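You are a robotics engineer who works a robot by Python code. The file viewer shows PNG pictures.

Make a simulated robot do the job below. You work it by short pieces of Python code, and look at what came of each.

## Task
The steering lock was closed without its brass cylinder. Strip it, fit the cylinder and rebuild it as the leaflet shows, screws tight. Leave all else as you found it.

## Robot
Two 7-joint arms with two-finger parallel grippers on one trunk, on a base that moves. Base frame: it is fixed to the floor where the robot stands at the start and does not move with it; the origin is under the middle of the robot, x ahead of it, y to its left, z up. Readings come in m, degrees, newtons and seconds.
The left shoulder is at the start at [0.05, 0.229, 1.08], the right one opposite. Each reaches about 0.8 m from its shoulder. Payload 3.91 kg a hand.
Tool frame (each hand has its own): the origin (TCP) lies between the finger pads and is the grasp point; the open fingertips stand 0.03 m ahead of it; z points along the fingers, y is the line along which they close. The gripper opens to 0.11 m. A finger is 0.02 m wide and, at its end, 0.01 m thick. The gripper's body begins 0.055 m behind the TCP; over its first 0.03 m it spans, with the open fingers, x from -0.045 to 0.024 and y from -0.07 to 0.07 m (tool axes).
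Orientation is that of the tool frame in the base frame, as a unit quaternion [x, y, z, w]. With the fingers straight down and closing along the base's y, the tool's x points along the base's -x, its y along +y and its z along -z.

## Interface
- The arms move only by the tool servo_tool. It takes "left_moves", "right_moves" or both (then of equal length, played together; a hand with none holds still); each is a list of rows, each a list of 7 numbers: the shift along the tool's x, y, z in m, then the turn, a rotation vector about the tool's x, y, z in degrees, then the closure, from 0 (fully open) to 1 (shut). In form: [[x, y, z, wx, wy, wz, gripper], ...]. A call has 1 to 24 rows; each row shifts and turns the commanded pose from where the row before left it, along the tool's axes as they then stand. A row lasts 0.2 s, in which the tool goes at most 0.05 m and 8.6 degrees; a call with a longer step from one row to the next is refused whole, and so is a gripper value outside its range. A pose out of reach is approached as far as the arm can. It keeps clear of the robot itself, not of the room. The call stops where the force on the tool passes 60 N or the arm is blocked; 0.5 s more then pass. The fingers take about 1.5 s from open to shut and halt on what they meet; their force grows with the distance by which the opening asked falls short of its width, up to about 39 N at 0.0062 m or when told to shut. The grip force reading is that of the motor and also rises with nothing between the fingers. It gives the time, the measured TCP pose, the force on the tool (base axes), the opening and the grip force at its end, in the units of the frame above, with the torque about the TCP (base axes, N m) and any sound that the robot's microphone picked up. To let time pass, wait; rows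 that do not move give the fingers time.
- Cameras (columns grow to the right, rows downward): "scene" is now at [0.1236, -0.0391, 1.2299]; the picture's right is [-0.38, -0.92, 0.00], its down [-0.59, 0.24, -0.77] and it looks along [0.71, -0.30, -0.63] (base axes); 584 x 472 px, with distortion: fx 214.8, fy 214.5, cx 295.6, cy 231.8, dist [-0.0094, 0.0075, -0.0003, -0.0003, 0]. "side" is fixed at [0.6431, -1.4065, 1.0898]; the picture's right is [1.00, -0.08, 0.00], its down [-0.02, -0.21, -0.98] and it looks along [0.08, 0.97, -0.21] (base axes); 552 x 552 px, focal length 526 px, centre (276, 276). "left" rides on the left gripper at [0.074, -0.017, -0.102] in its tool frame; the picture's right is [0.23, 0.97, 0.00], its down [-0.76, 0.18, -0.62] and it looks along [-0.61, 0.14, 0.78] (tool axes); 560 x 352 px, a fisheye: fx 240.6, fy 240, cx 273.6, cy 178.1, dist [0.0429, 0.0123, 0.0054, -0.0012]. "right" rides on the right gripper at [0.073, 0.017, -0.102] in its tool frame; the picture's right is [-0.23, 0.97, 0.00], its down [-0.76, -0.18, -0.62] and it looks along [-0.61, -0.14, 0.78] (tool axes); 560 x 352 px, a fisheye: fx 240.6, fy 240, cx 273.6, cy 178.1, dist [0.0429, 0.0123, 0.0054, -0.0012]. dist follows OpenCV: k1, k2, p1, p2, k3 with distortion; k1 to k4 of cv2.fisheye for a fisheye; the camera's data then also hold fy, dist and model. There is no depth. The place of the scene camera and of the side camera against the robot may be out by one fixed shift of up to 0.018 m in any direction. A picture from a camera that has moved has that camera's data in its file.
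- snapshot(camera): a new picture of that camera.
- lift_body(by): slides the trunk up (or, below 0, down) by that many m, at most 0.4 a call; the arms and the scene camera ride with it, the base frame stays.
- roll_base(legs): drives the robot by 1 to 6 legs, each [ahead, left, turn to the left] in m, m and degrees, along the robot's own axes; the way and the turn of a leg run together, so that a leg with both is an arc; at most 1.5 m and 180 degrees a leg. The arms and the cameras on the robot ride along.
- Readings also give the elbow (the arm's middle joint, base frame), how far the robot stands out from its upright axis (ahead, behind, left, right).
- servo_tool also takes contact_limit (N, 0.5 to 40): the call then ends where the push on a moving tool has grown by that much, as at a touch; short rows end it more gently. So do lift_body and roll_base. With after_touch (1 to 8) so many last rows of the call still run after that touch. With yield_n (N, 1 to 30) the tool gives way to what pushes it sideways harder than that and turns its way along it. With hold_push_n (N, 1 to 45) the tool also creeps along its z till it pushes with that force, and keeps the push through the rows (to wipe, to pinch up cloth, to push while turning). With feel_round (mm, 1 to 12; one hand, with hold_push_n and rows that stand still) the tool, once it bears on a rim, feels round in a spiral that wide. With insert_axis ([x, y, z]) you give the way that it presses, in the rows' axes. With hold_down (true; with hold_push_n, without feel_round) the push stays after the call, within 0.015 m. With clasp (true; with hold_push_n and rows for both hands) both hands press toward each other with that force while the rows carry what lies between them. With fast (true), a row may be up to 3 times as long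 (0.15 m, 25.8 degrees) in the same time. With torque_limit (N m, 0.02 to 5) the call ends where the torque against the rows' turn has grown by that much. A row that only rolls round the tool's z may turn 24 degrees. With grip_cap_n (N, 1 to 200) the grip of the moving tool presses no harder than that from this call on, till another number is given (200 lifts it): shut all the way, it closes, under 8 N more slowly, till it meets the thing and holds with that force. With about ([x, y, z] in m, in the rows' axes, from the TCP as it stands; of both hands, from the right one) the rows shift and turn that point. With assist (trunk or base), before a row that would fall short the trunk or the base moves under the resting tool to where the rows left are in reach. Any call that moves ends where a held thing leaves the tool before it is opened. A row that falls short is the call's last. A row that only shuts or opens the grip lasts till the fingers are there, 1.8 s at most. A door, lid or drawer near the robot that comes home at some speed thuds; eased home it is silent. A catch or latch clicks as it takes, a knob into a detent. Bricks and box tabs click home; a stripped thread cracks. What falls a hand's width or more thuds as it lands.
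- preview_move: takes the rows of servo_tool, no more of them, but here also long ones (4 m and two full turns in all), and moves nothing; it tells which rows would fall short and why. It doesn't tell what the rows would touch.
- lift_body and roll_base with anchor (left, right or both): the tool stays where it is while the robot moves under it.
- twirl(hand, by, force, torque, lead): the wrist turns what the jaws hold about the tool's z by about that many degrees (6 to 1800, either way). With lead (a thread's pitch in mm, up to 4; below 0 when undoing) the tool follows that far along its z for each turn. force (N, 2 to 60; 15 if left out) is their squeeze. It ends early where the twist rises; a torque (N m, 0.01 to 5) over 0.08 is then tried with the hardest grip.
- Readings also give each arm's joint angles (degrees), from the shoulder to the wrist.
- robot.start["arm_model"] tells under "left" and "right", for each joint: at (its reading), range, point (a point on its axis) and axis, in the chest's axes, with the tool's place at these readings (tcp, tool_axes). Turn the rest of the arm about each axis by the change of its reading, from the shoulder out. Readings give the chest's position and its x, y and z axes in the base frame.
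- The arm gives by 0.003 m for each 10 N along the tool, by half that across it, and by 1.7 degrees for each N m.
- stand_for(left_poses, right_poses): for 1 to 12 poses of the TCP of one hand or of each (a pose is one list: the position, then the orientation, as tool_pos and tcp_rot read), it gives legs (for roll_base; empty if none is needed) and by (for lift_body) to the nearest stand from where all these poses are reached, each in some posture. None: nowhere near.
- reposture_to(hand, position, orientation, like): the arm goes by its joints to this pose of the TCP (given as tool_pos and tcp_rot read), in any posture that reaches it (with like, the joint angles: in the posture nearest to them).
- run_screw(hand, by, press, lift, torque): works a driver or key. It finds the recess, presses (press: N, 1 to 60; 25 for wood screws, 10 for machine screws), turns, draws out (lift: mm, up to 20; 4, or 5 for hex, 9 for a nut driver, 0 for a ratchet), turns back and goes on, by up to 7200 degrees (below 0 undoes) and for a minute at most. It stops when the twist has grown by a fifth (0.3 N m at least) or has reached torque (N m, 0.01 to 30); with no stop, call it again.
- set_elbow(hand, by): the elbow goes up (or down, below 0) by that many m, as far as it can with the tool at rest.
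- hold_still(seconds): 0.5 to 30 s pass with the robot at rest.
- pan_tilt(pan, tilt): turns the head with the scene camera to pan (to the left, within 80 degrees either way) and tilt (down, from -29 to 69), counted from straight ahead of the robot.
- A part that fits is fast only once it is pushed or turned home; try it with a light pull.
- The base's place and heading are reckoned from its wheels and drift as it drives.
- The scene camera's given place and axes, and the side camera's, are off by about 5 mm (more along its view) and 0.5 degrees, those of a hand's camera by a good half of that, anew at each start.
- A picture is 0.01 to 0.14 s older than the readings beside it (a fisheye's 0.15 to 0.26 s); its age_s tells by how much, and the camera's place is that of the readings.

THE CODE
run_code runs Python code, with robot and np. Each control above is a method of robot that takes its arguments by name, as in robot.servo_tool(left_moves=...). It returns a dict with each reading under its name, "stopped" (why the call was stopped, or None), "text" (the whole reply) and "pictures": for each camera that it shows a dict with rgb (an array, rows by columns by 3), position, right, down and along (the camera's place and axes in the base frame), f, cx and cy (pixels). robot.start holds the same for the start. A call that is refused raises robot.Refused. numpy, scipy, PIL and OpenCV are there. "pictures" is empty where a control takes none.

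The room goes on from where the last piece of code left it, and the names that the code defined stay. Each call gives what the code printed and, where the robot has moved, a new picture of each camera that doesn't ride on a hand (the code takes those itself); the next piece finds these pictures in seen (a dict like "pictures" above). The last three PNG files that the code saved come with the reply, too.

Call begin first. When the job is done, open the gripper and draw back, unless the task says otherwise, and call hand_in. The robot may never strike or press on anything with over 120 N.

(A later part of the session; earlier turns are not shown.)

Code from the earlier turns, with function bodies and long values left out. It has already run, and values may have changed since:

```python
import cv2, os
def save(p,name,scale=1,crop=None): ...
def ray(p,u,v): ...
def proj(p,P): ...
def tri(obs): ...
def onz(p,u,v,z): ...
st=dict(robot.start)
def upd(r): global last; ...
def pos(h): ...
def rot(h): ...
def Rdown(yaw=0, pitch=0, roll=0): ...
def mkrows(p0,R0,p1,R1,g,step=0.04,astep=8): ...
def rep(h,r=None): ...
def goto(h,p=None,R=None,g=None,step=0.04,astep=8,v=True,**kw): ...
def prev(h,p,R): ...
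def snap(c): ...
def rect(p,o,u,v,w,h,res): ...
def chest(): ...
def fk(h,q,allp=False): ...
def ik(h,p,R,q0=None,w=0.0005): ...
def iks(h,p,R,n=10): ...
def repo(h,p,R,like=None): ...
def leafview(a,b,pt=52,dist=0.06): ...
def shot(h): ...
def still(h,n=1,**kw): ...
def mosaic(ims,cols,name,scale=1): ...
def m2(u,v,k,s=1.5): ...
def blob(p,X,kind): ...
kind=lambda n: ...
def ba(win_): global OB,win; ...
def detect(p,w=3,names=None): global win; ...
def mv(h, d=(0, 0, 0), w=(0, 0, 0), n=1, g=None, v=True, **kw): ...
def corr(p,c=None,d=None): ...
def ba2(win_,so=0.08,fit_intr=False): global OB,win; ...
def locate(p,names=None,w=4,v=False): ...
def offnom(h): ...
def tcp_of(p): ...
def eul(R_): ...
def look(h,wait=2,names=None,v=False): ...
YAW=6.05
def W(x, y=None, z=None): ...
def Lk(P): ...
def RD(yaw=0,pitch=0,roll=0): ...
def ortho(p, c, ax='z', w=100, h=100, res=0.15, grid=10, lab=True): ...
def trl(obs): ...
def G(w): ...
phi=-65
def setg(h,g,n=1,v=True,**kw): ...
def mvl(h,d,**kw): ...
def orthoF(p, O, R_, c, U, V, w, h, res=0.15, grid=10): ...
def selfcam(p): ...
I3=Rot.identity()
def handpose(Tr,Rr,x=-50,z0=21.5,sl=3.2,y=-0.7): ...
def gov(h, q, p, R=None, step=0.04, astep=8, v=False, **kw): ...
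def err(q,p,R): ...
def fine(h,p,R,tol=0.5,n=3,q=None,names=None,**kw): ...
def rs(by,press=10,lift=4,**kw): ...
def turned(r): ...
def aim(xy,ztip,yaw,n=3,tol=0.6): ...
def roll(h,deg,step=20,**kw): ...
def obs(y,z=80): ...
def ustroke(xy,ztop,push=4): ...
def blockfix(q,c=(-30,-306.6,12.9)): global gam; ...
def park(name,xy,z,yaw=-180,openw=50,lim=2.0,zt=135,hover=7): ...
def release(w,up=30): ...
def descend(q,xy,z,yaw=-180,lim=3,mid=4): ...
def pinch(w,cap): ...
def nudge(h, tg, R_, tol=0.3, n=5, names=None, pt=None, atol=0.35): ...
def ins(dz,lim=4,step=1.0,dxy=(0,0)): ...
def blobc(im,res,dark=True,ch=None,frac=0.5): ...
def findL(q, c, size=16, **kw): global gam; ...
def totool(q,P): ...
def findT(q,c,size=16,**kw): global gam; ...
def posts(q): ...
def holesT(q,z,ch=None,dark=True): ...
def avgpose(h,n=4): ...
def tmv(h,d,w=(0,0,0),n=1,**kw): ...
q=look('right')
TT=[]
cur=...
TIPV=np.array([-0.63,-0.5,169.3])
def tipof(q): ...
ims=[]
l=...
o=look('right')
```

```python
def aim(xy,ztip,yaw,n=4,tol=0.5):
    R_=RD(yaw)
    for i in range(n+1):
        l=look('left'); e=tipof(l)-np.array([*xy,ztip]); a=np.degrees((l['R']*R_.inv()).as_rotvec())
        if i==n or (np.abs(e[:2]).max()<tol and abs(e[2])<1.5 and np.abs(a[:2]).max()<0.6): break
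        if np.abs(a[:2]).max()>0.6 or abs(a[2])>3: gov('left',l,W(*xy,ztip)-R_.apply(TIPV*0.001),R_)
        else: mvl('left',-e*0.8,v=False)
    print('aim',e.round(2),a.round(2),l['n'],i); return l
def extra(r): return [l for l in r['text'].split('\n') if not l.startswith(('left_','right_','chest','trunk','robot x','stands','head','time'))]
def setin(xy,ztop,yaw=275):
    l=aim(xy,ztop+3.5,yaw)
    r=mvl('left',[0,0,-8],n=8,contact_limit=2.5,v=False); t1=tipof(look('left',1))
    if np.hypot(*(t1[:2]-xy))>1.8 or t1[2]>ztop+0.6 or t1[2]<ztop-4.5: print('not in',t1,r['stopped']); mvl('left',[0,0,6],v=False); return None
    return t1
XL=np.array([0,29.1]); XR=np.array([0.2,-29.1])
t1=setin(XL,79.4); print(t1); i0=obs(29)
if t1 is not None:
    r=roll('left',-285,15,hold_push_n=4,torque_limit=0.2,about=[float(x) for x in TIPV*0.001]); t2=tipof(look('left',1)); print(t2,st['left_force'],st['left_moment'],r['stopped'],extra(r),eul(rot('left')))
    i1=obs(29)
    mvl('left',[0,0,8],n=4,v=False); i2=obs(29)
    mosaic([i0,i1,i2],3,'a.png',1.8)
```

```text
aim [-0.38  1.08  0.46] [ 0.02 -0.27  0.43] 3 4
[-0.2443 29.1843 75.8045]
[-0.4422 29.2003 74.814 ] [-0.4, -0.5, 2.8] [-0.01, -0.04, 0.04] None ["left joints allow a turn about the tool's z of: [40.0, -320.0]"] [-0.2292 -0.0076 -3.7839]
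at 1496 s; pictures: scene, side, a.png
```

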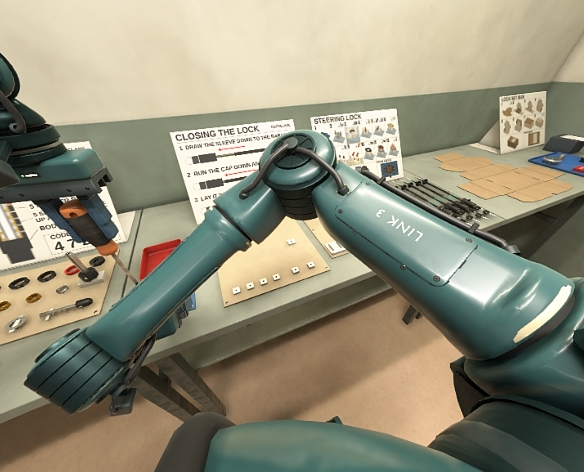

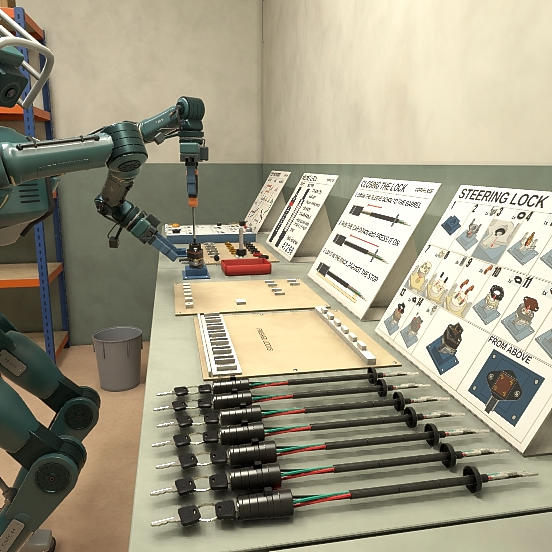

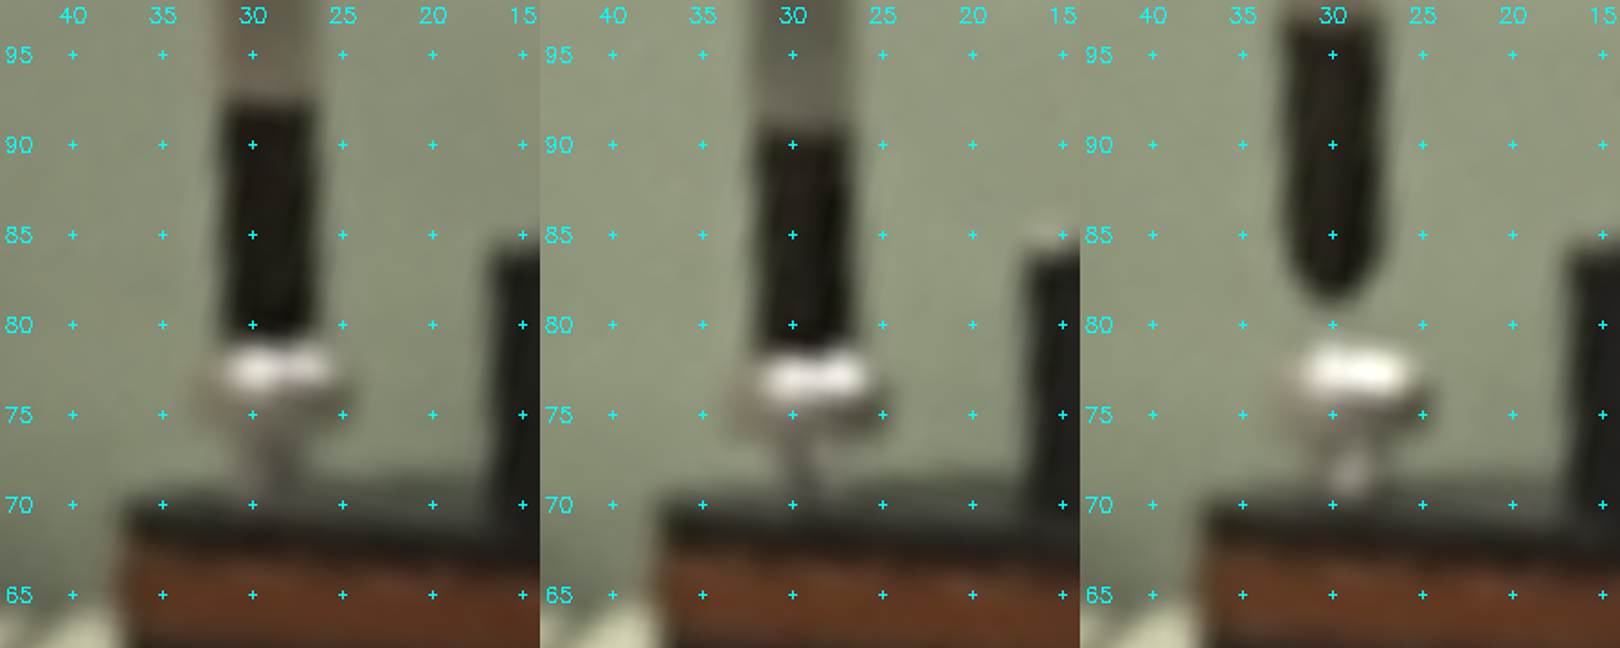

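```python
ABOUT=[float(x) for x in TIPV*0.001]
def yawnow(): return (eul(rot('left'))[2]-YAW+45)%360-45
def tstroke(xy,ztop,push=4,tq=0.2):
    mvl('left',[0,0,2],v=False)
    d=275-yawnow()
    if d>5: roll('left',d,24,about=ABOUT)
    t1=setin(xy,ztop)
    if t1 is None: return None
    r=roll('left',-285,15,hold_push_n=push,torque_limit=tq,about=ABOUT); M=st['left_moment']; t2=tipof(look('left',1))
    print('in',t1.round(1),'end',t2.round(1),st['left_force'],M,st['left_moment'],'yaw',round(yawnow()),r['stopped'],r.get('sound',''))
    mvl('left',[0,0,8],n=4,v=False); return r,t2
zt=78.9; ims=[]
for k in range(5):
    o_=tstroke(XL,zt); ims.append(obs(29))
    if o_ is None or o_[0]['stopped']: break
    zt-=0.52
mosaic(ims,5,'a.png',1.2)
```

```text
aim [-0.14  0.95  1.3 ] [-0.02 -0.03  0.09] 3 4
in [-0.1 29.4 75.4] end [-0.3 29.8 74.4] [-0.1, -0.5, 2.0] [-0.09, 0.02, -0.01] [-0.07, 0.02, -0.02] yaw -10 None 
aim [-0.34  0.29 -0.22] [ 0.18 -0.17  0.26] 3 0
in [ 0.3 29.6 75.2] end [ 0.4 29.7 73.8] [1.0, -0.4, 2.8] [-0.01, -0.03, 0.04] [-0.03, -0.02, -0.01] yaw -10 None 
aim [ 0.05  0.23 -0.01] [-0.07 -0.25 -0.11] 3 0
not in [ 0.0807 29.2765 73.1956] None
at 1532 s; pictures: scene, side, a.png
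```

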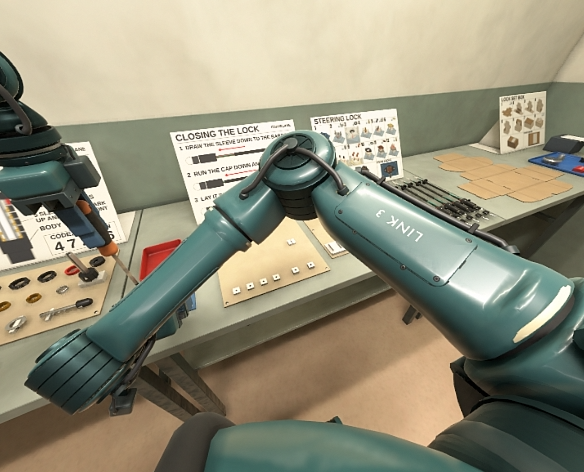

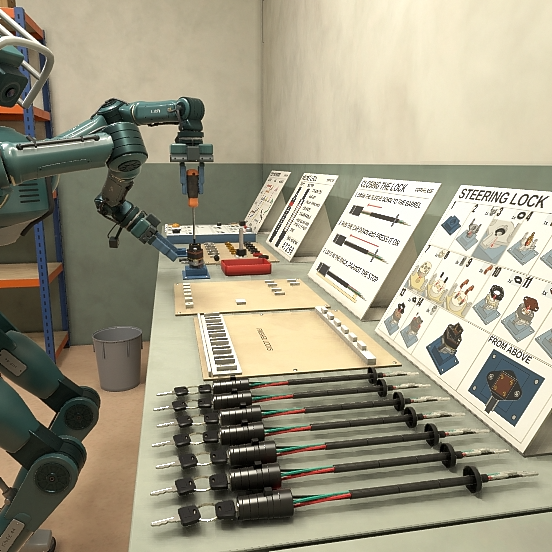

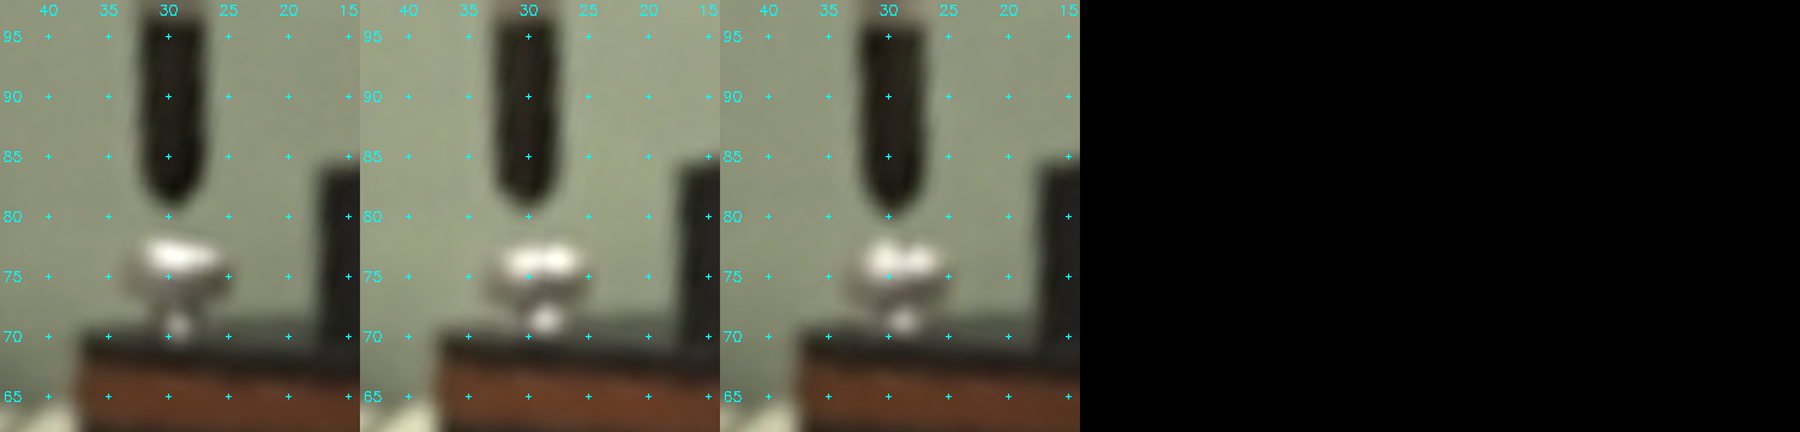

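```python
def setin(xy,ztop,yaw=275):
    l=aim(xy,ztop+3,yaw,n=3,tol=0.6)
    r=mvl('left',[0,0,-9],n=9,contact_limit=2.5,v=False); t1=tipof(look('left',1))
    if np.hypot(*(t1[:2]-xy))>1.8 or t1[2]>ztop+0.6 or t1[2]<ztop-6: print('not in',t1,r['stopped']); mvl('left',[0,0,8],v=False); return None
    return t1
XL=np.array([0.1,29.3]); ims=[]
for k in range(6):
    o_=tstroke(XL,zt); ims.append(obs(29))
    if o_ is None or o_[0]['stopped']: break
    zt-=0.52
print(zt); mosaic(ims,6,'a.png',1.05)
```

```text
aim [-0.08  0.04 -0.51] [-0.1  -0.29 -0.23] 3 0
in [ 0.2 29.5 73.6] end [ 0.1 29.9 73.3] [0.0, -1.1, 2.5] [-0.05, 0.02, -0.02] [-0.12, 0.03, 0.0] yaw -10 None 
aim [-0.22  0.25  0.36] [ 0.03 -0.12 -0.21] 3 0
in [-0.3 29.6 73.3] end [ 0.2 29.8 72.3] [0.3, -0.7, 2.6] [-0.06, -0.04, -0.01] [-0.09, -0.05, 0.01] yaw -10 None 
aim [-0.45 -0.15  0.17] [ 0.23 -0.16  0.29] 3 1
in [-0.2 29.4 72.5] end [ 0.2 29.4 72. ] [-0.6, -0.1, 3.3] [0.01, -0.02, 0.02] [0.0, -0.04, -0.01] yaw -10 None 
aim [-0.32 -0.33 -0.14] [ 0.13 -0.16 -0.1 ] 3 0
in [-0.2 29.5 72.4] end [ 0.9 29.2 71.6] [0.7, 0.1, 2.2] [-0.08, -0.15, 0.16] [-0.09, -0.14, 0.12] yaw -10 None 
aim [ 0.02 -0.1   0.9 ] [-0.07 -0.28 -0.24] 3 0
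in [ 0.4 29.6 72.9] end [ 1.2 30.1 71.4] [0.5, 0.1, 0.4] [-0.01, -0.06, -0.01] [-0.01, -0.02, 0.01] yaw 209 stopped in row 5 (left hand): the torque grew by the amount asked; the commanded pose is now the measured one 
75.78000000000003
at 1594 s; pictures: scene, side, a.png
```

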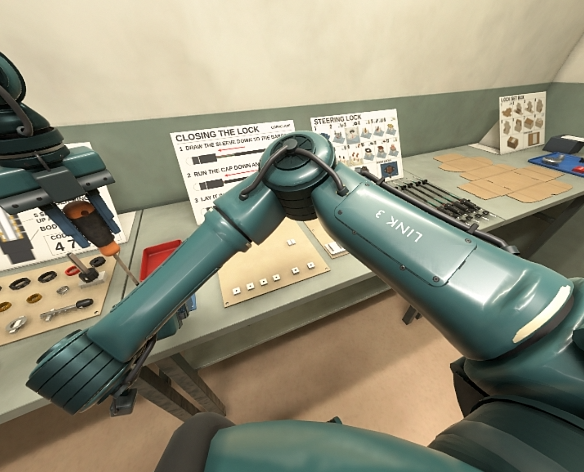

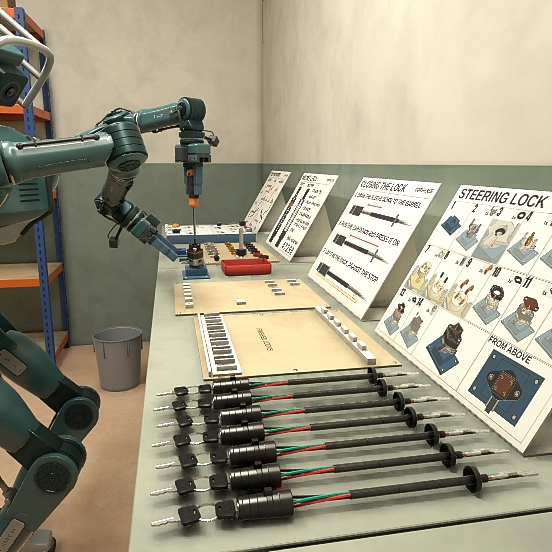

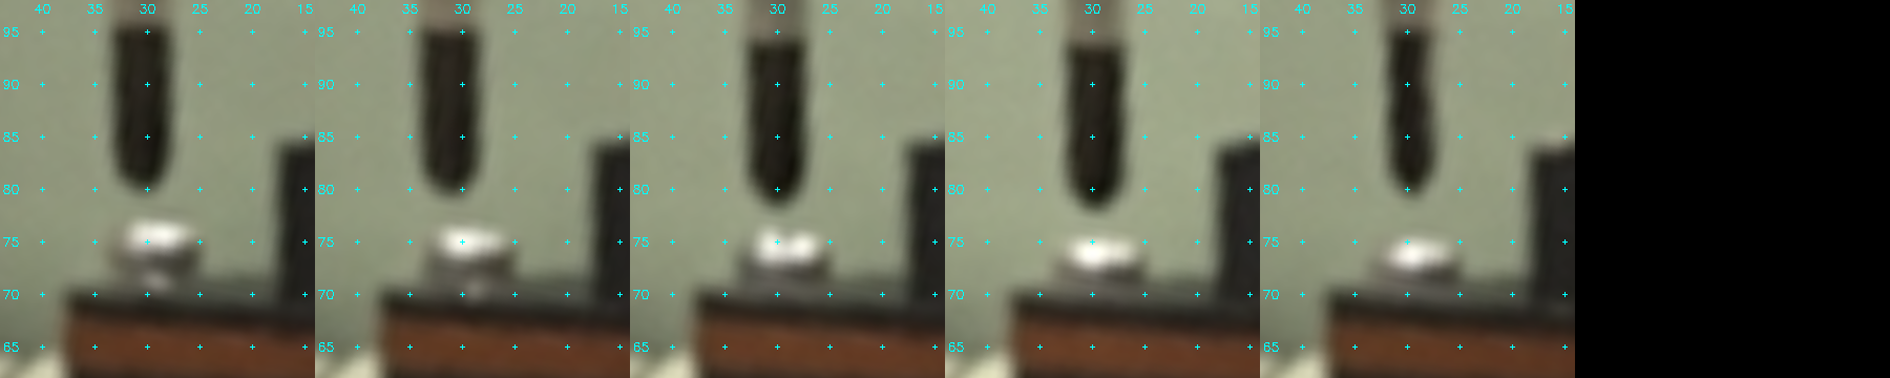

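```python
mvl('left',[0,0,18],n=3,v=False)
def heads(l,z=(74,78)):
    return [findL(l,[0,y,zz],size=13)[0].round(2) for y,zz in zip((29.2,-29.1),z)]
l=look('left'); print(tipof(l),heads(l),l['n'])
roll('left',180-yawnow(),24)
mvl('left',[0,-58.4,0],n=5,v=False)
l=look('left'); print(tipof(l),heads(l),l['n']); o=look('right')
a=ortho(l,[0,0,77],'z',90,50,0.1,5); b=ortho(o,[0,0,76],'x',90,50,0.1,5)
mosaic([a,b],1,'a.png',1.4)
```

```text
[ 1.47   30.317  97.1402] [array([-2.92, 22.6 , 74.  ]), array([  3.4 , -22.96,  78.  ])] 6
[  2.0933 -28.4823  98.123 ] [array([ 5.69, 27.1 , 74.  ]), array([  6.7 , -28.03,  78.  ])] 10
at 1599 s; pictures: scene, side, a.png
```

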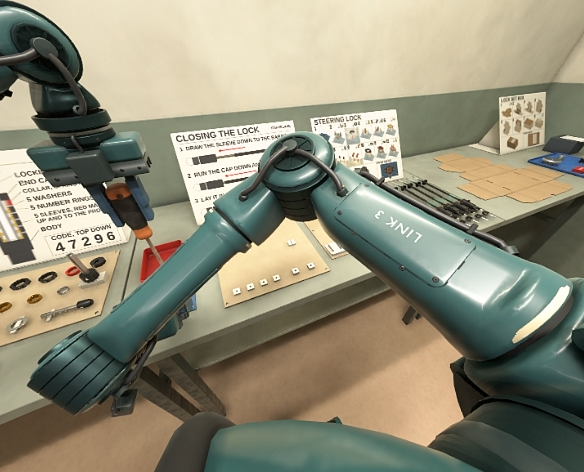

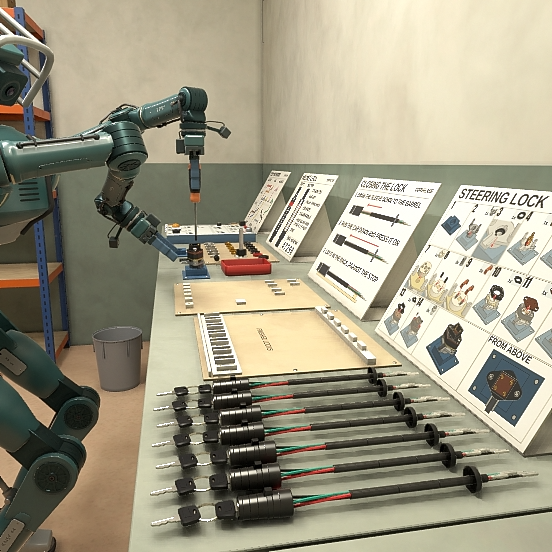

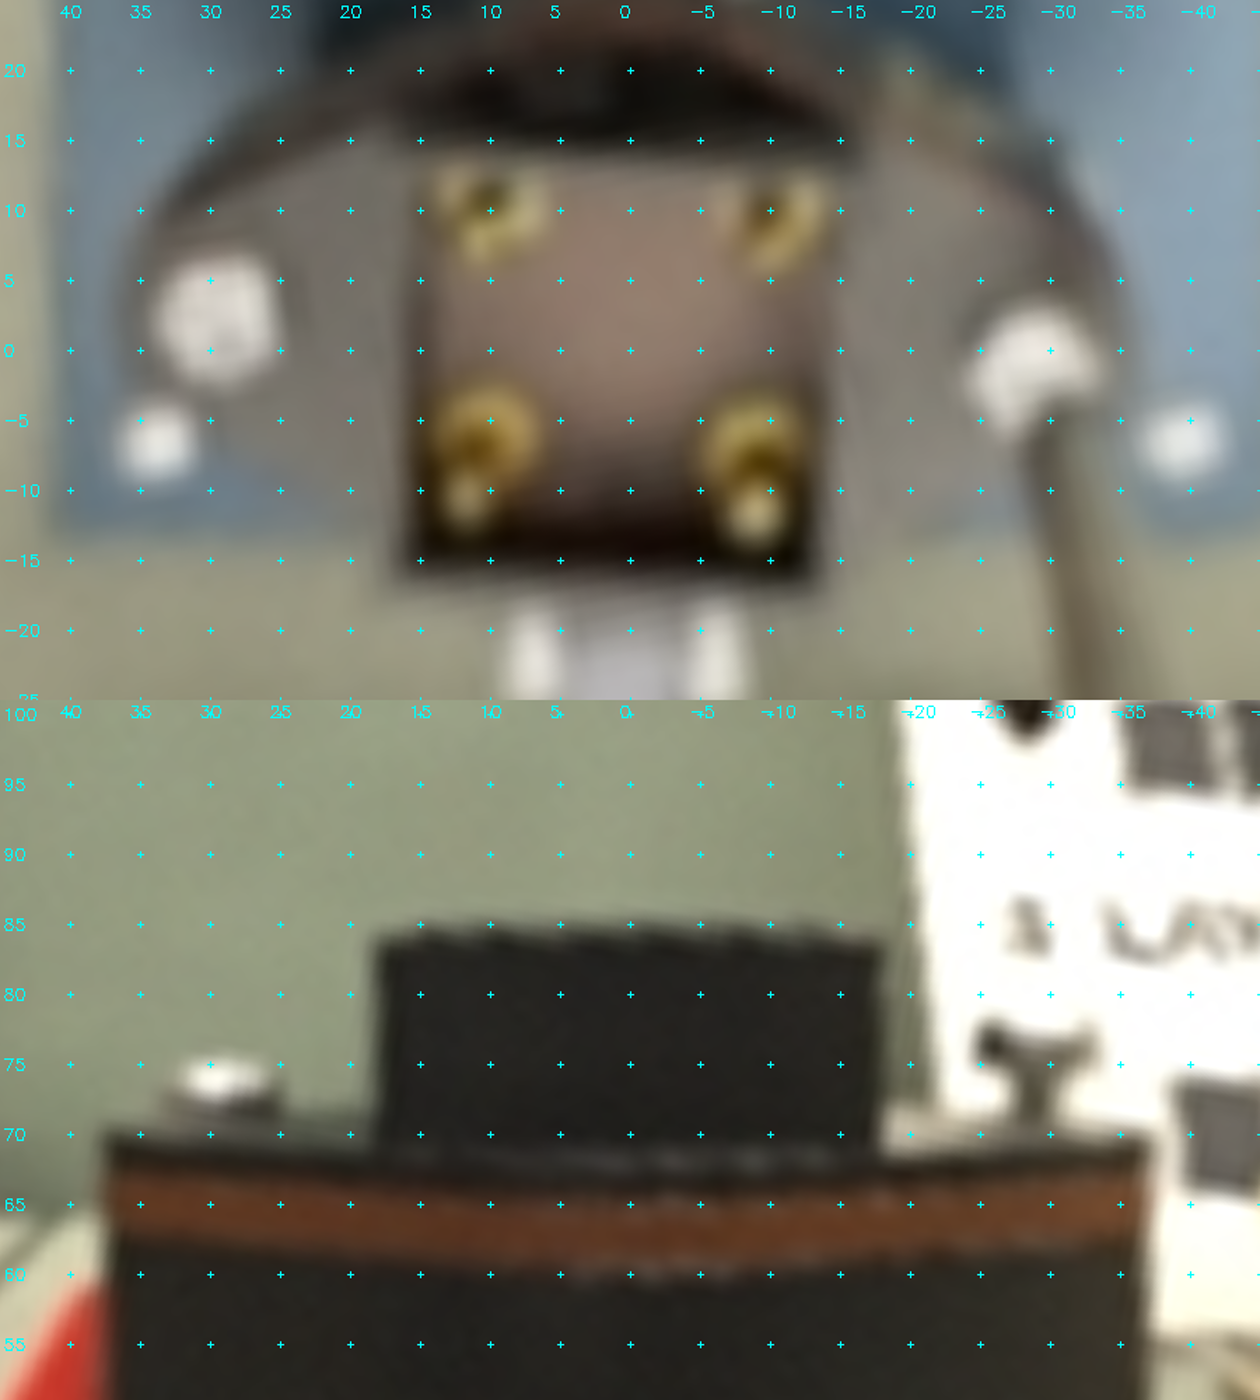

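```python
XR=np.array([-1.15,-28.85]); zt=79.4; ims=[]
for k in range(5):
    o_=tstroke(XR,zt); ims.append(obs(-29))
    if o_ is None or o_[0]['stopped']: break
    zt-=0.52; XR=0.6*XR+0.4*o_[1][:2]*np.array([1,1])
print(zt,XR); mosaic(ims,6,'a.png',1.05)
```

```text
aim [-0.23 -0.38  0.33] [-0.04 -0.15  0.1 ] 3 3
in [ -1.6 -28.8  77. ] end [ -1.2 -29.   75.4] [-0.9, -1.4, 3.5] [-0.06, 0.0, 0.0] [-0.1, 0.01, 0.04] yaw -10 None 
aim [-0.15  0.26  0.29] [-0.48 -0.05  0.1 ] 3 1
in [ -1.4 -28.9  75.9] end [ -1.2 -29.1  74.8] [-0.6, 0.2, 2.4] [0.01, -0.05, 0.0] [0.04, -0.03, -0.01] yaw -10 None 
aim [-0.3   0.    1.19] [-0.27  0.   -0.04] 3 0
in [ -1.7 -28.8  75. ] end [ -1.3 -29.1  74. ] [1.0, -0.5, 2.6] [0.05, -0.13, -0.02] [-0.03, -0.16, 0.03] yaw -10 None 
aim [ 0.02 -0.    0.8 ] [-0.17 -0.22 -0.38] 3 2
in [ -1.2 -29.   74.4] end [ -0.4 -29.3  73.3] [0.4, -0.1, 2.4] [-0.1, 0.0, 0.04] [-0.1, 0.0, 0.03] yaw -10 None 
aim [-0.18  0.14  0.8 ] [-0.04 -0.15  0.  ] 3 1
in [ -1.2 -29.   74. ] end [ -0.8 -29.5  72.6] [0.6, -1.2, 3.6] [-0.13, -0.01, 0.0] [-0.11, -0.02, 0.02] yaw -10 None 
76.80000000000003 [ -0.8624 -29.2801]
at 1669 s; pictures: scene, side, a.png
```

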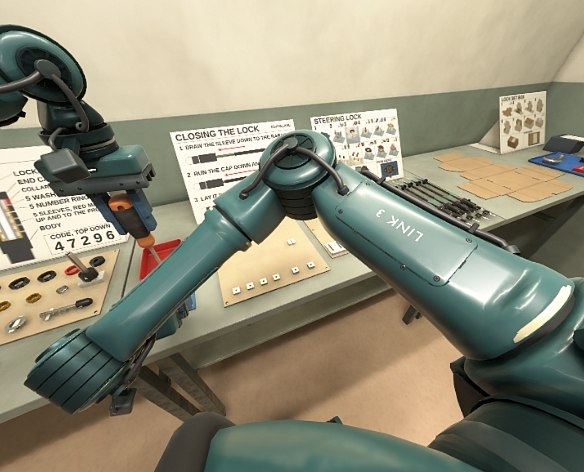

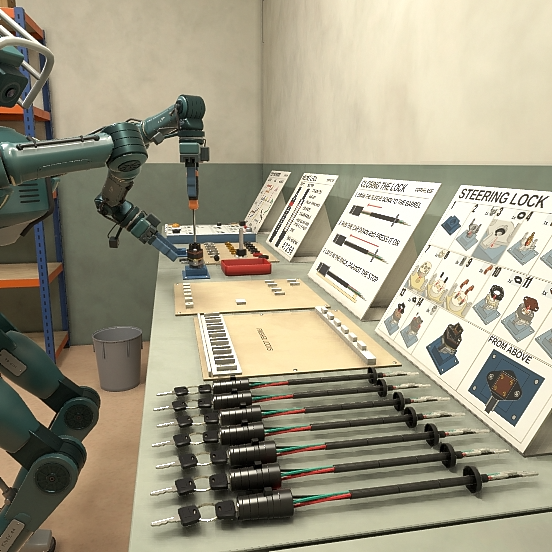

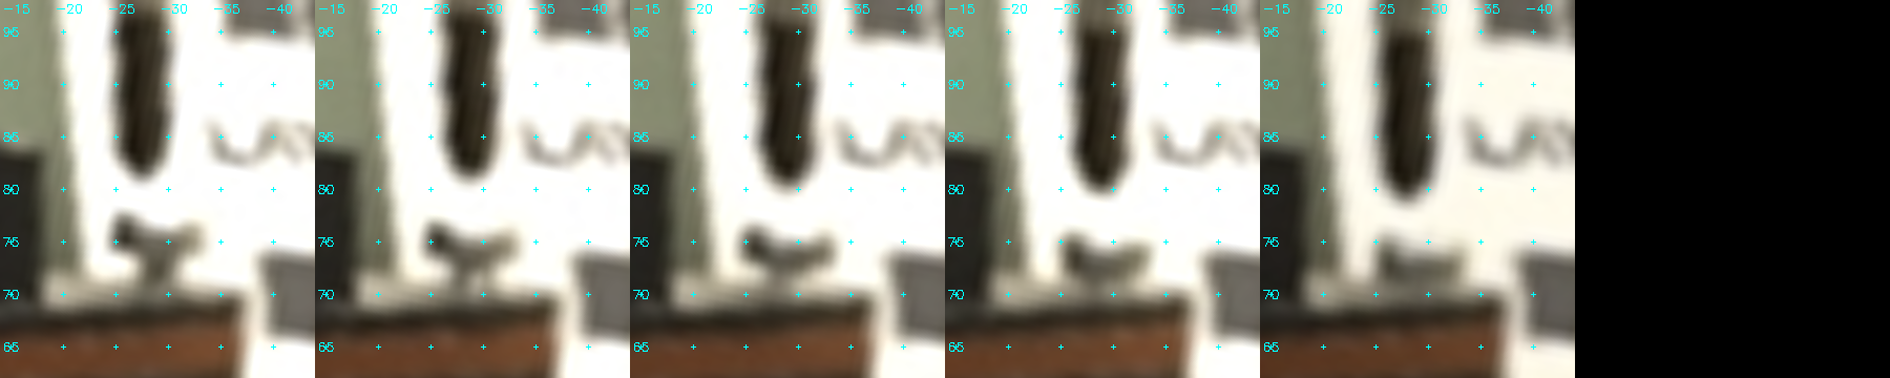

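```python
mvl('left',[0,0,2],v=False); roll('left',180-yawnow(),24,about=ABOUT)
XR=np.array([-1.0,-29.15])
l=aim(XR,76.7+4.5,180,n=5,tol=0.4); i0=obs(-29)
r=rs(1080,10,4); print(st['left_moment'],st['left_force'],r.get('sound'))
l=look('left'); print(tipof(l)); i1=obs(-29)
mosaic([i0,i1],2,'a.png',2)
```

```text
aim [ 0.37  0.06 -0.62] [-0.14 -0.14 -0.08] 10 1
['turned: 21.0'] None dt 64.1 [  0.3 -29.5 244.6] [-0.2 -0.1 -7.3] -132.5
[0.01, 0.02, 0.03] [-1.1, -0.4, 0.3] None
[  0.8988 -30.4264  76.1612]
at 1739 s; pictures: scene, side, a.png
```

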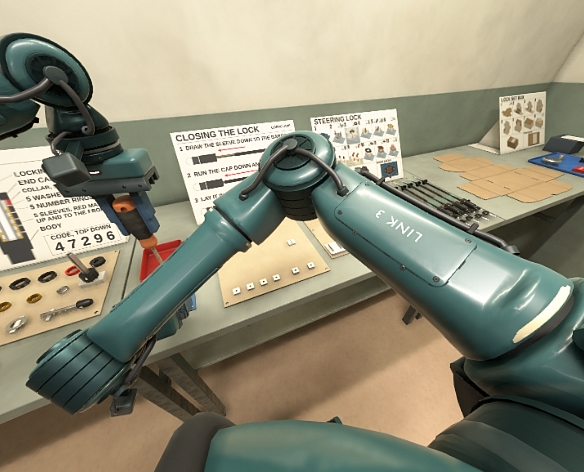

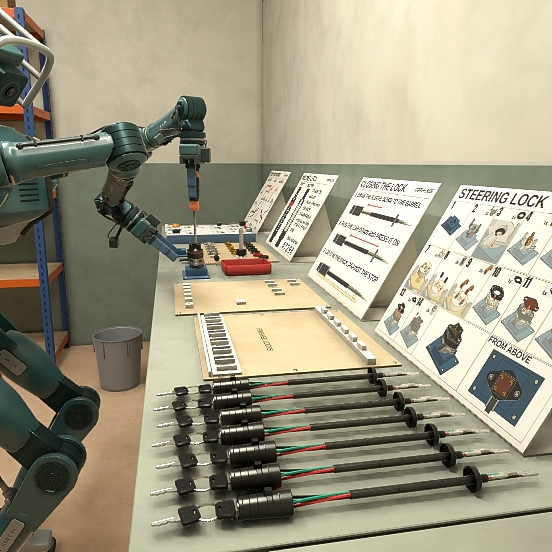

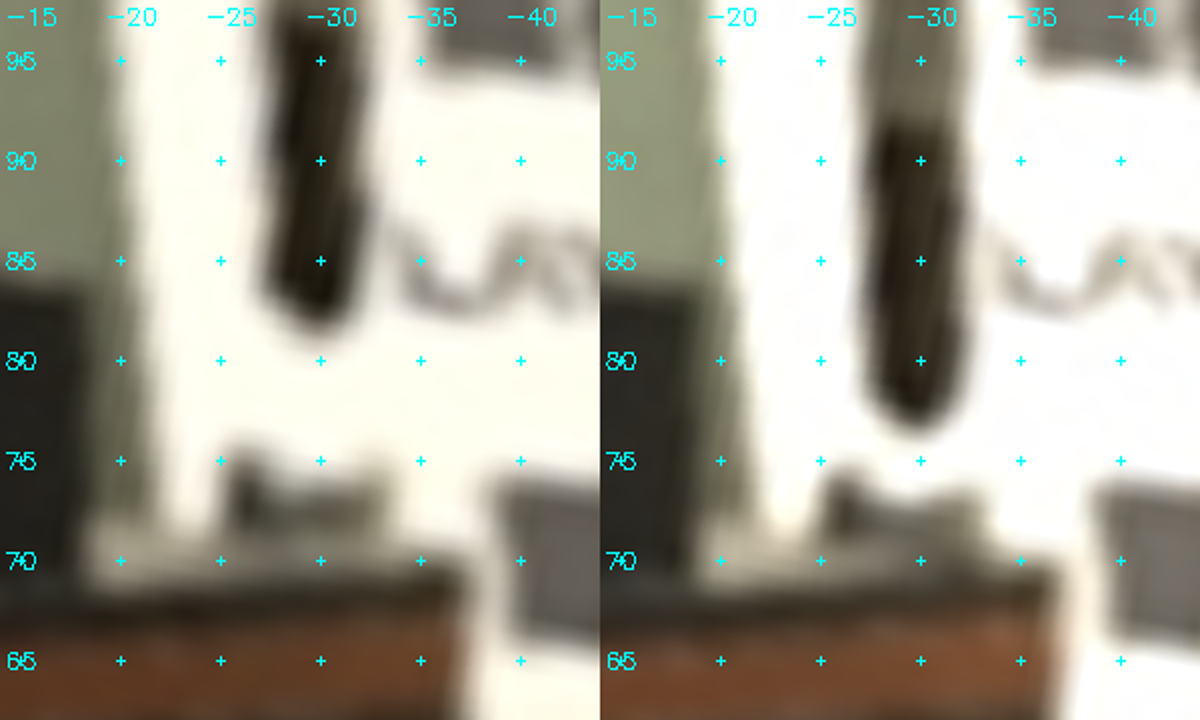

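```python
r=rs(1080,10,4); print(st['left_moment'],st['left_force'],r.get('sound'))
l=look('left'); print(tipof(l)); i2=obs(-29)
mosaic([i0,i1,i2],3,'a.png',2)
```

```text
['turned: 40.0', 'stopped: the bit has found no recess'] the bit has found no recess dt 47.9 [ -6.8 -35.7 243.1] [ 0.2  0.  -3.6] -127.3
[-0.02, -0.02, 0.02] [0.6, 0.0, -0.9] None
[ -5.5056 -36.4399  74.6587]
at 1788 s; pictures: scene, side, a.png
```

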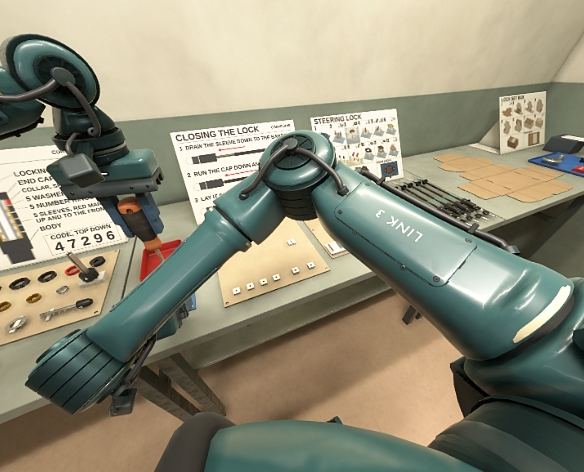

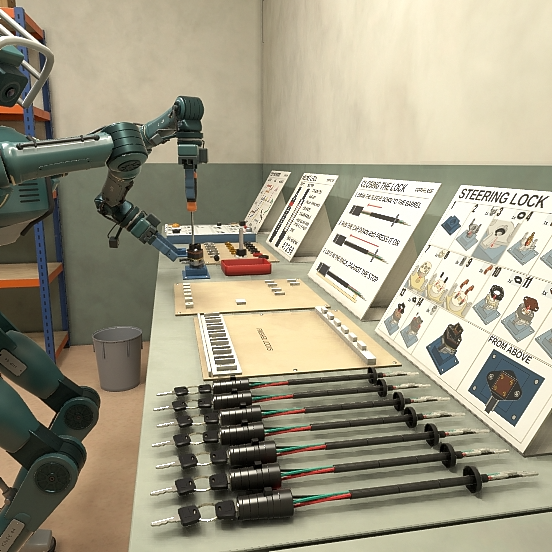

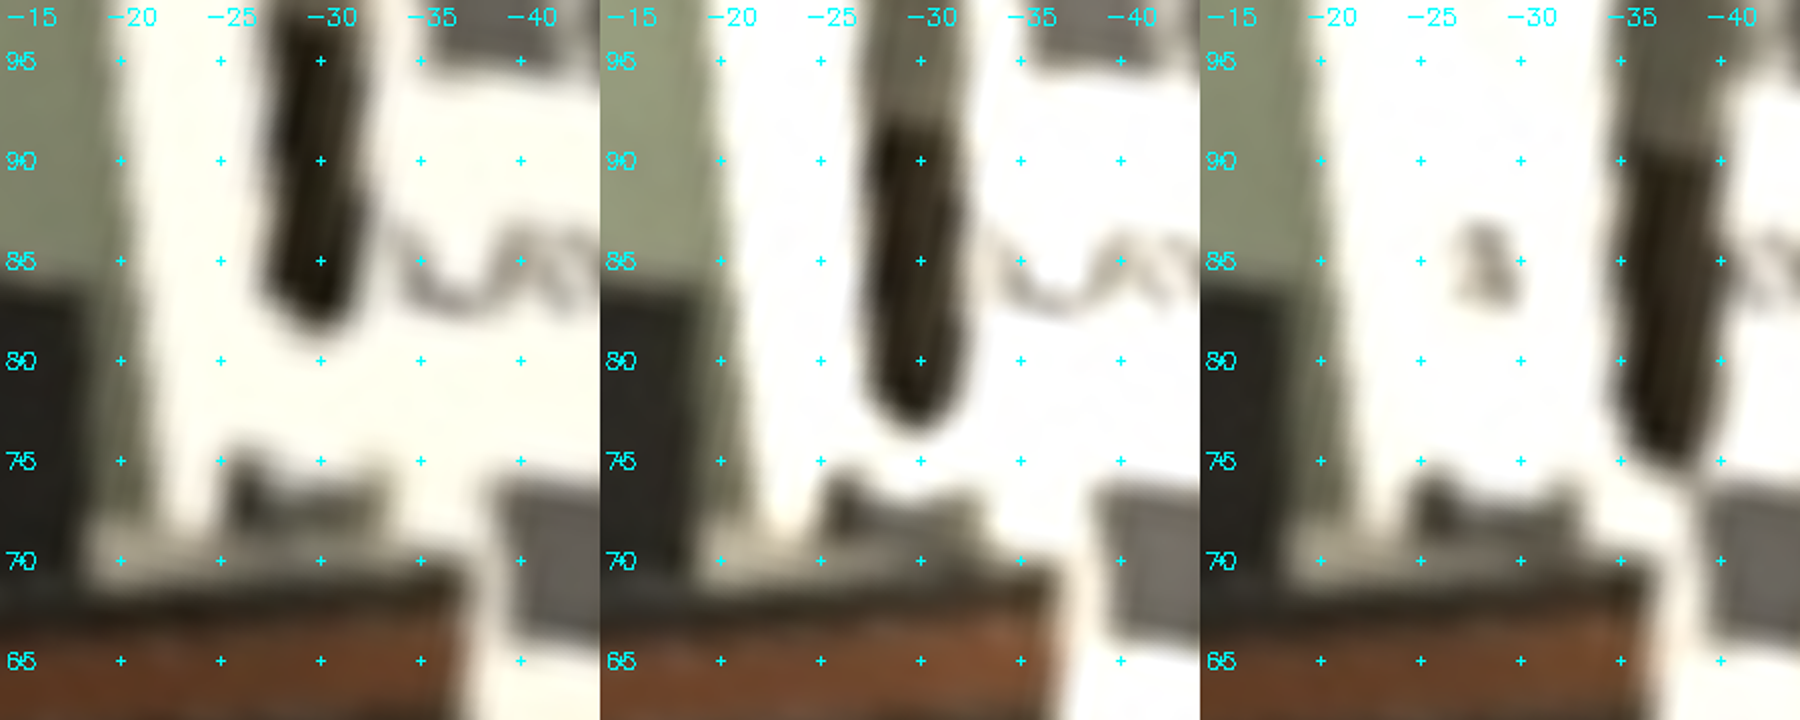

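```python
mvl('left',[0,0,24],n=4,v=False)
l=look('left'); 
ims=[ortho(l,[0,0,74.5],'z',90,40,0.1,5)]
roll('left',180-yawnow(),24,about=ABOUT)
l=look('left'); print(tipof(l),l['n']); o=look('right')
ims+=[ortho(l,[0,0,74.5],'z',90,40,0.1,5),ortho(o,[0,0,72],'x',90,40,0.1,5)]
mosaic(ims,1,'a.png',1.3)
save(orthoF(selfcam(l),np.zeros(3),I3,[0,0,70],[0,1,0],[0,0,-1],70,240,0.25,10),'b.png',1.2)
```

```text
[ -5.7285 -35.6543  98.6905] 10
at 1792 s; pictures: scene, side, a.png, b.png
```

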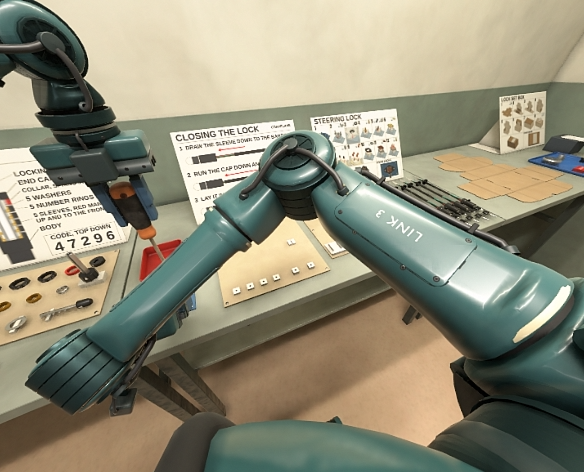

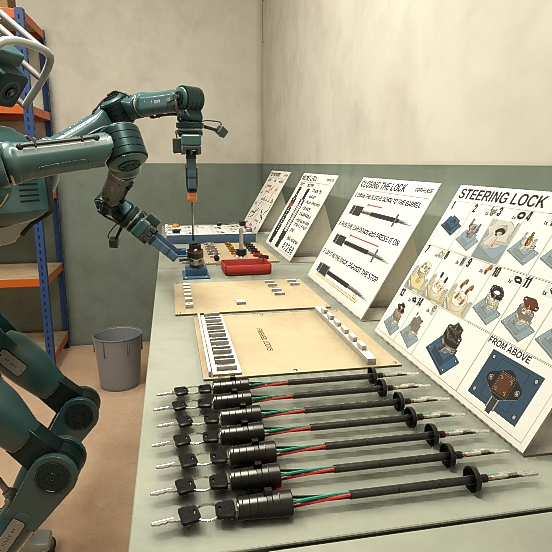

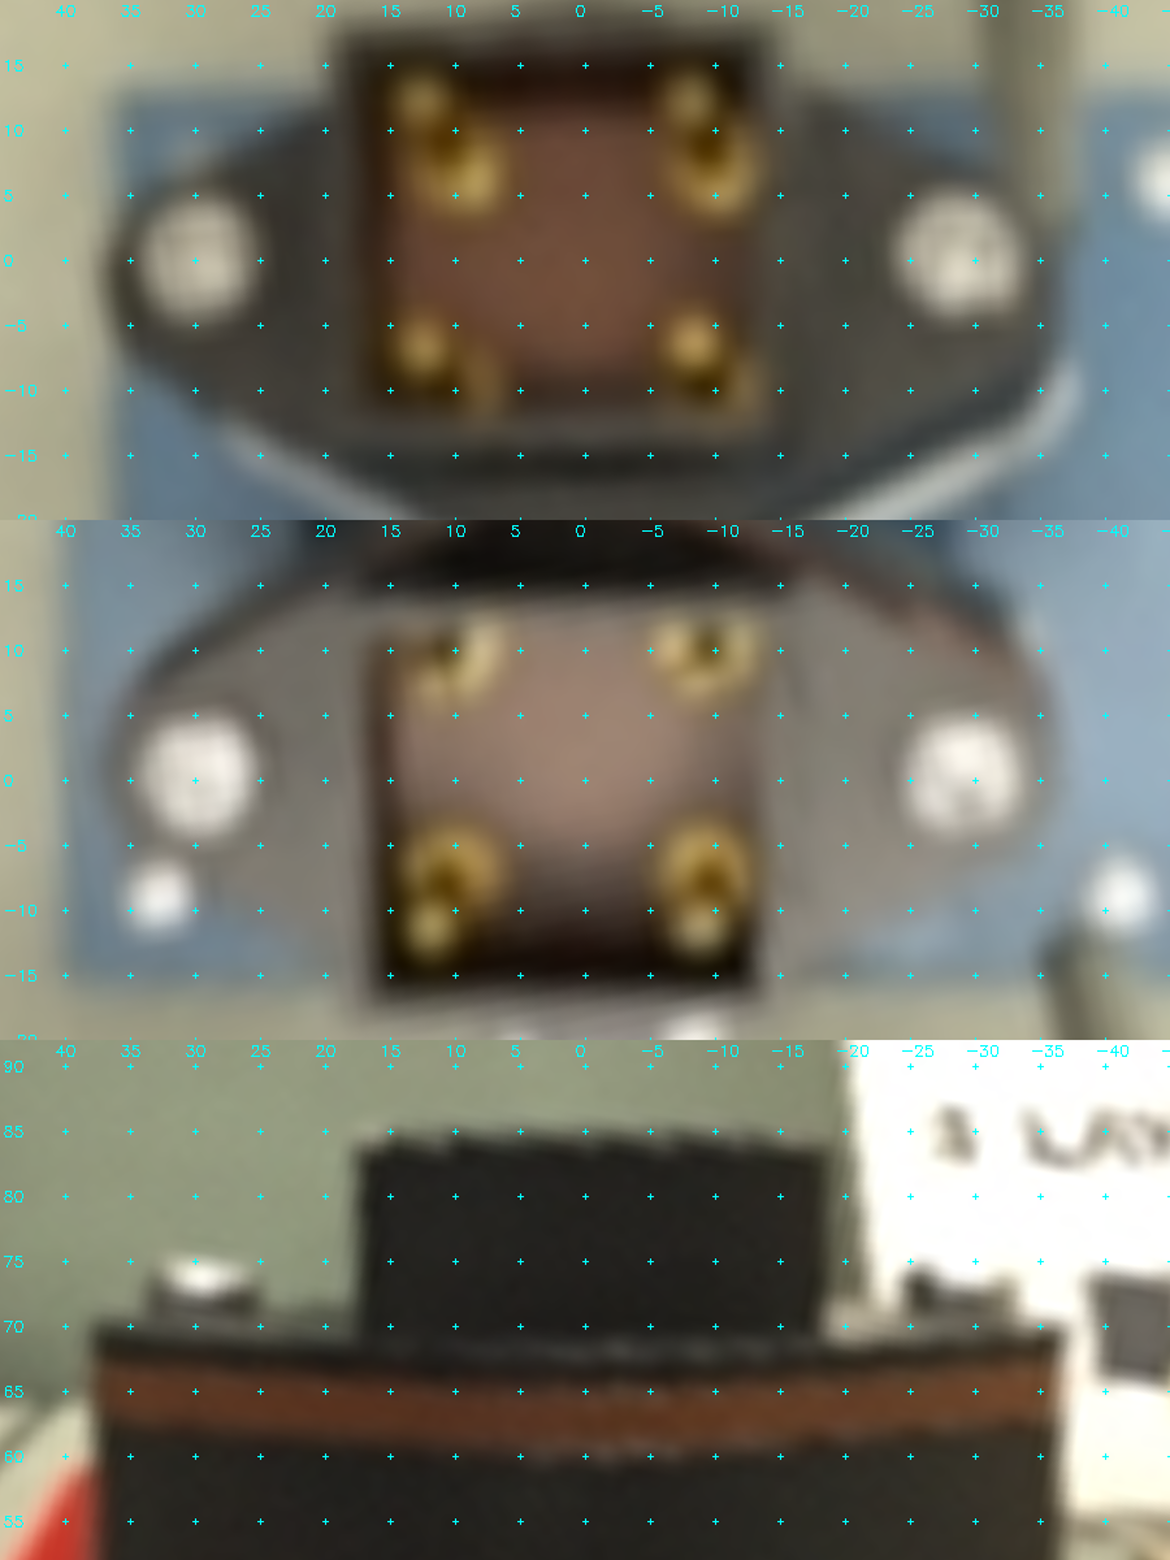

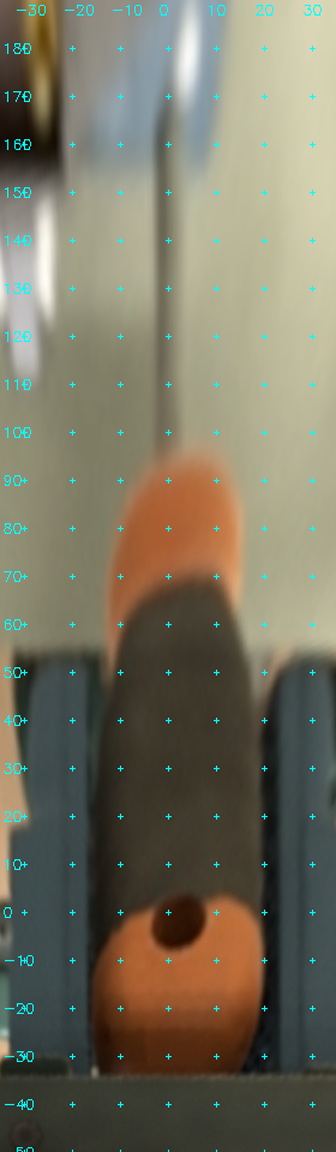

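```python
XR=np.array([0.4,-28.8]); zt=76.1; ims=[]
l=aim(XR,88,180,n=2,tol=1)
for k in range(3):
    o_=tstroke(XR,zt); ims.append(obs(-29))
    if o_ is None or o_[0]['stopped']: break
    zt=max(75.5,zt-0.52); XR=0.6*XR+0.4*o_[1][:2]
print(zt,XR); mosaic(ims,3,'a.png',1.5)
```

```text
aim [-0.41 -0.35  0.03] [-0.01 -0.03  0.02] 10 2
aim [-0.26  0.25  0.95] [ 0.02 -0.03  0.16] 3 1
in [  0.5 -28.9  72.2] end [ -0.2 -27.7  70.4] [-0.7, 0.1, 0.1] [-0.03, 0.04, 0.0] [-0.07, 0.09, 0.04] yaw 74 stopped in row 14 (left hand): the torque grew by the amount asked; the commanded pose is now the measured one 
76.1 [  0.4 -28.8]
at 1807 s; pictures: scene, side, a.png
```

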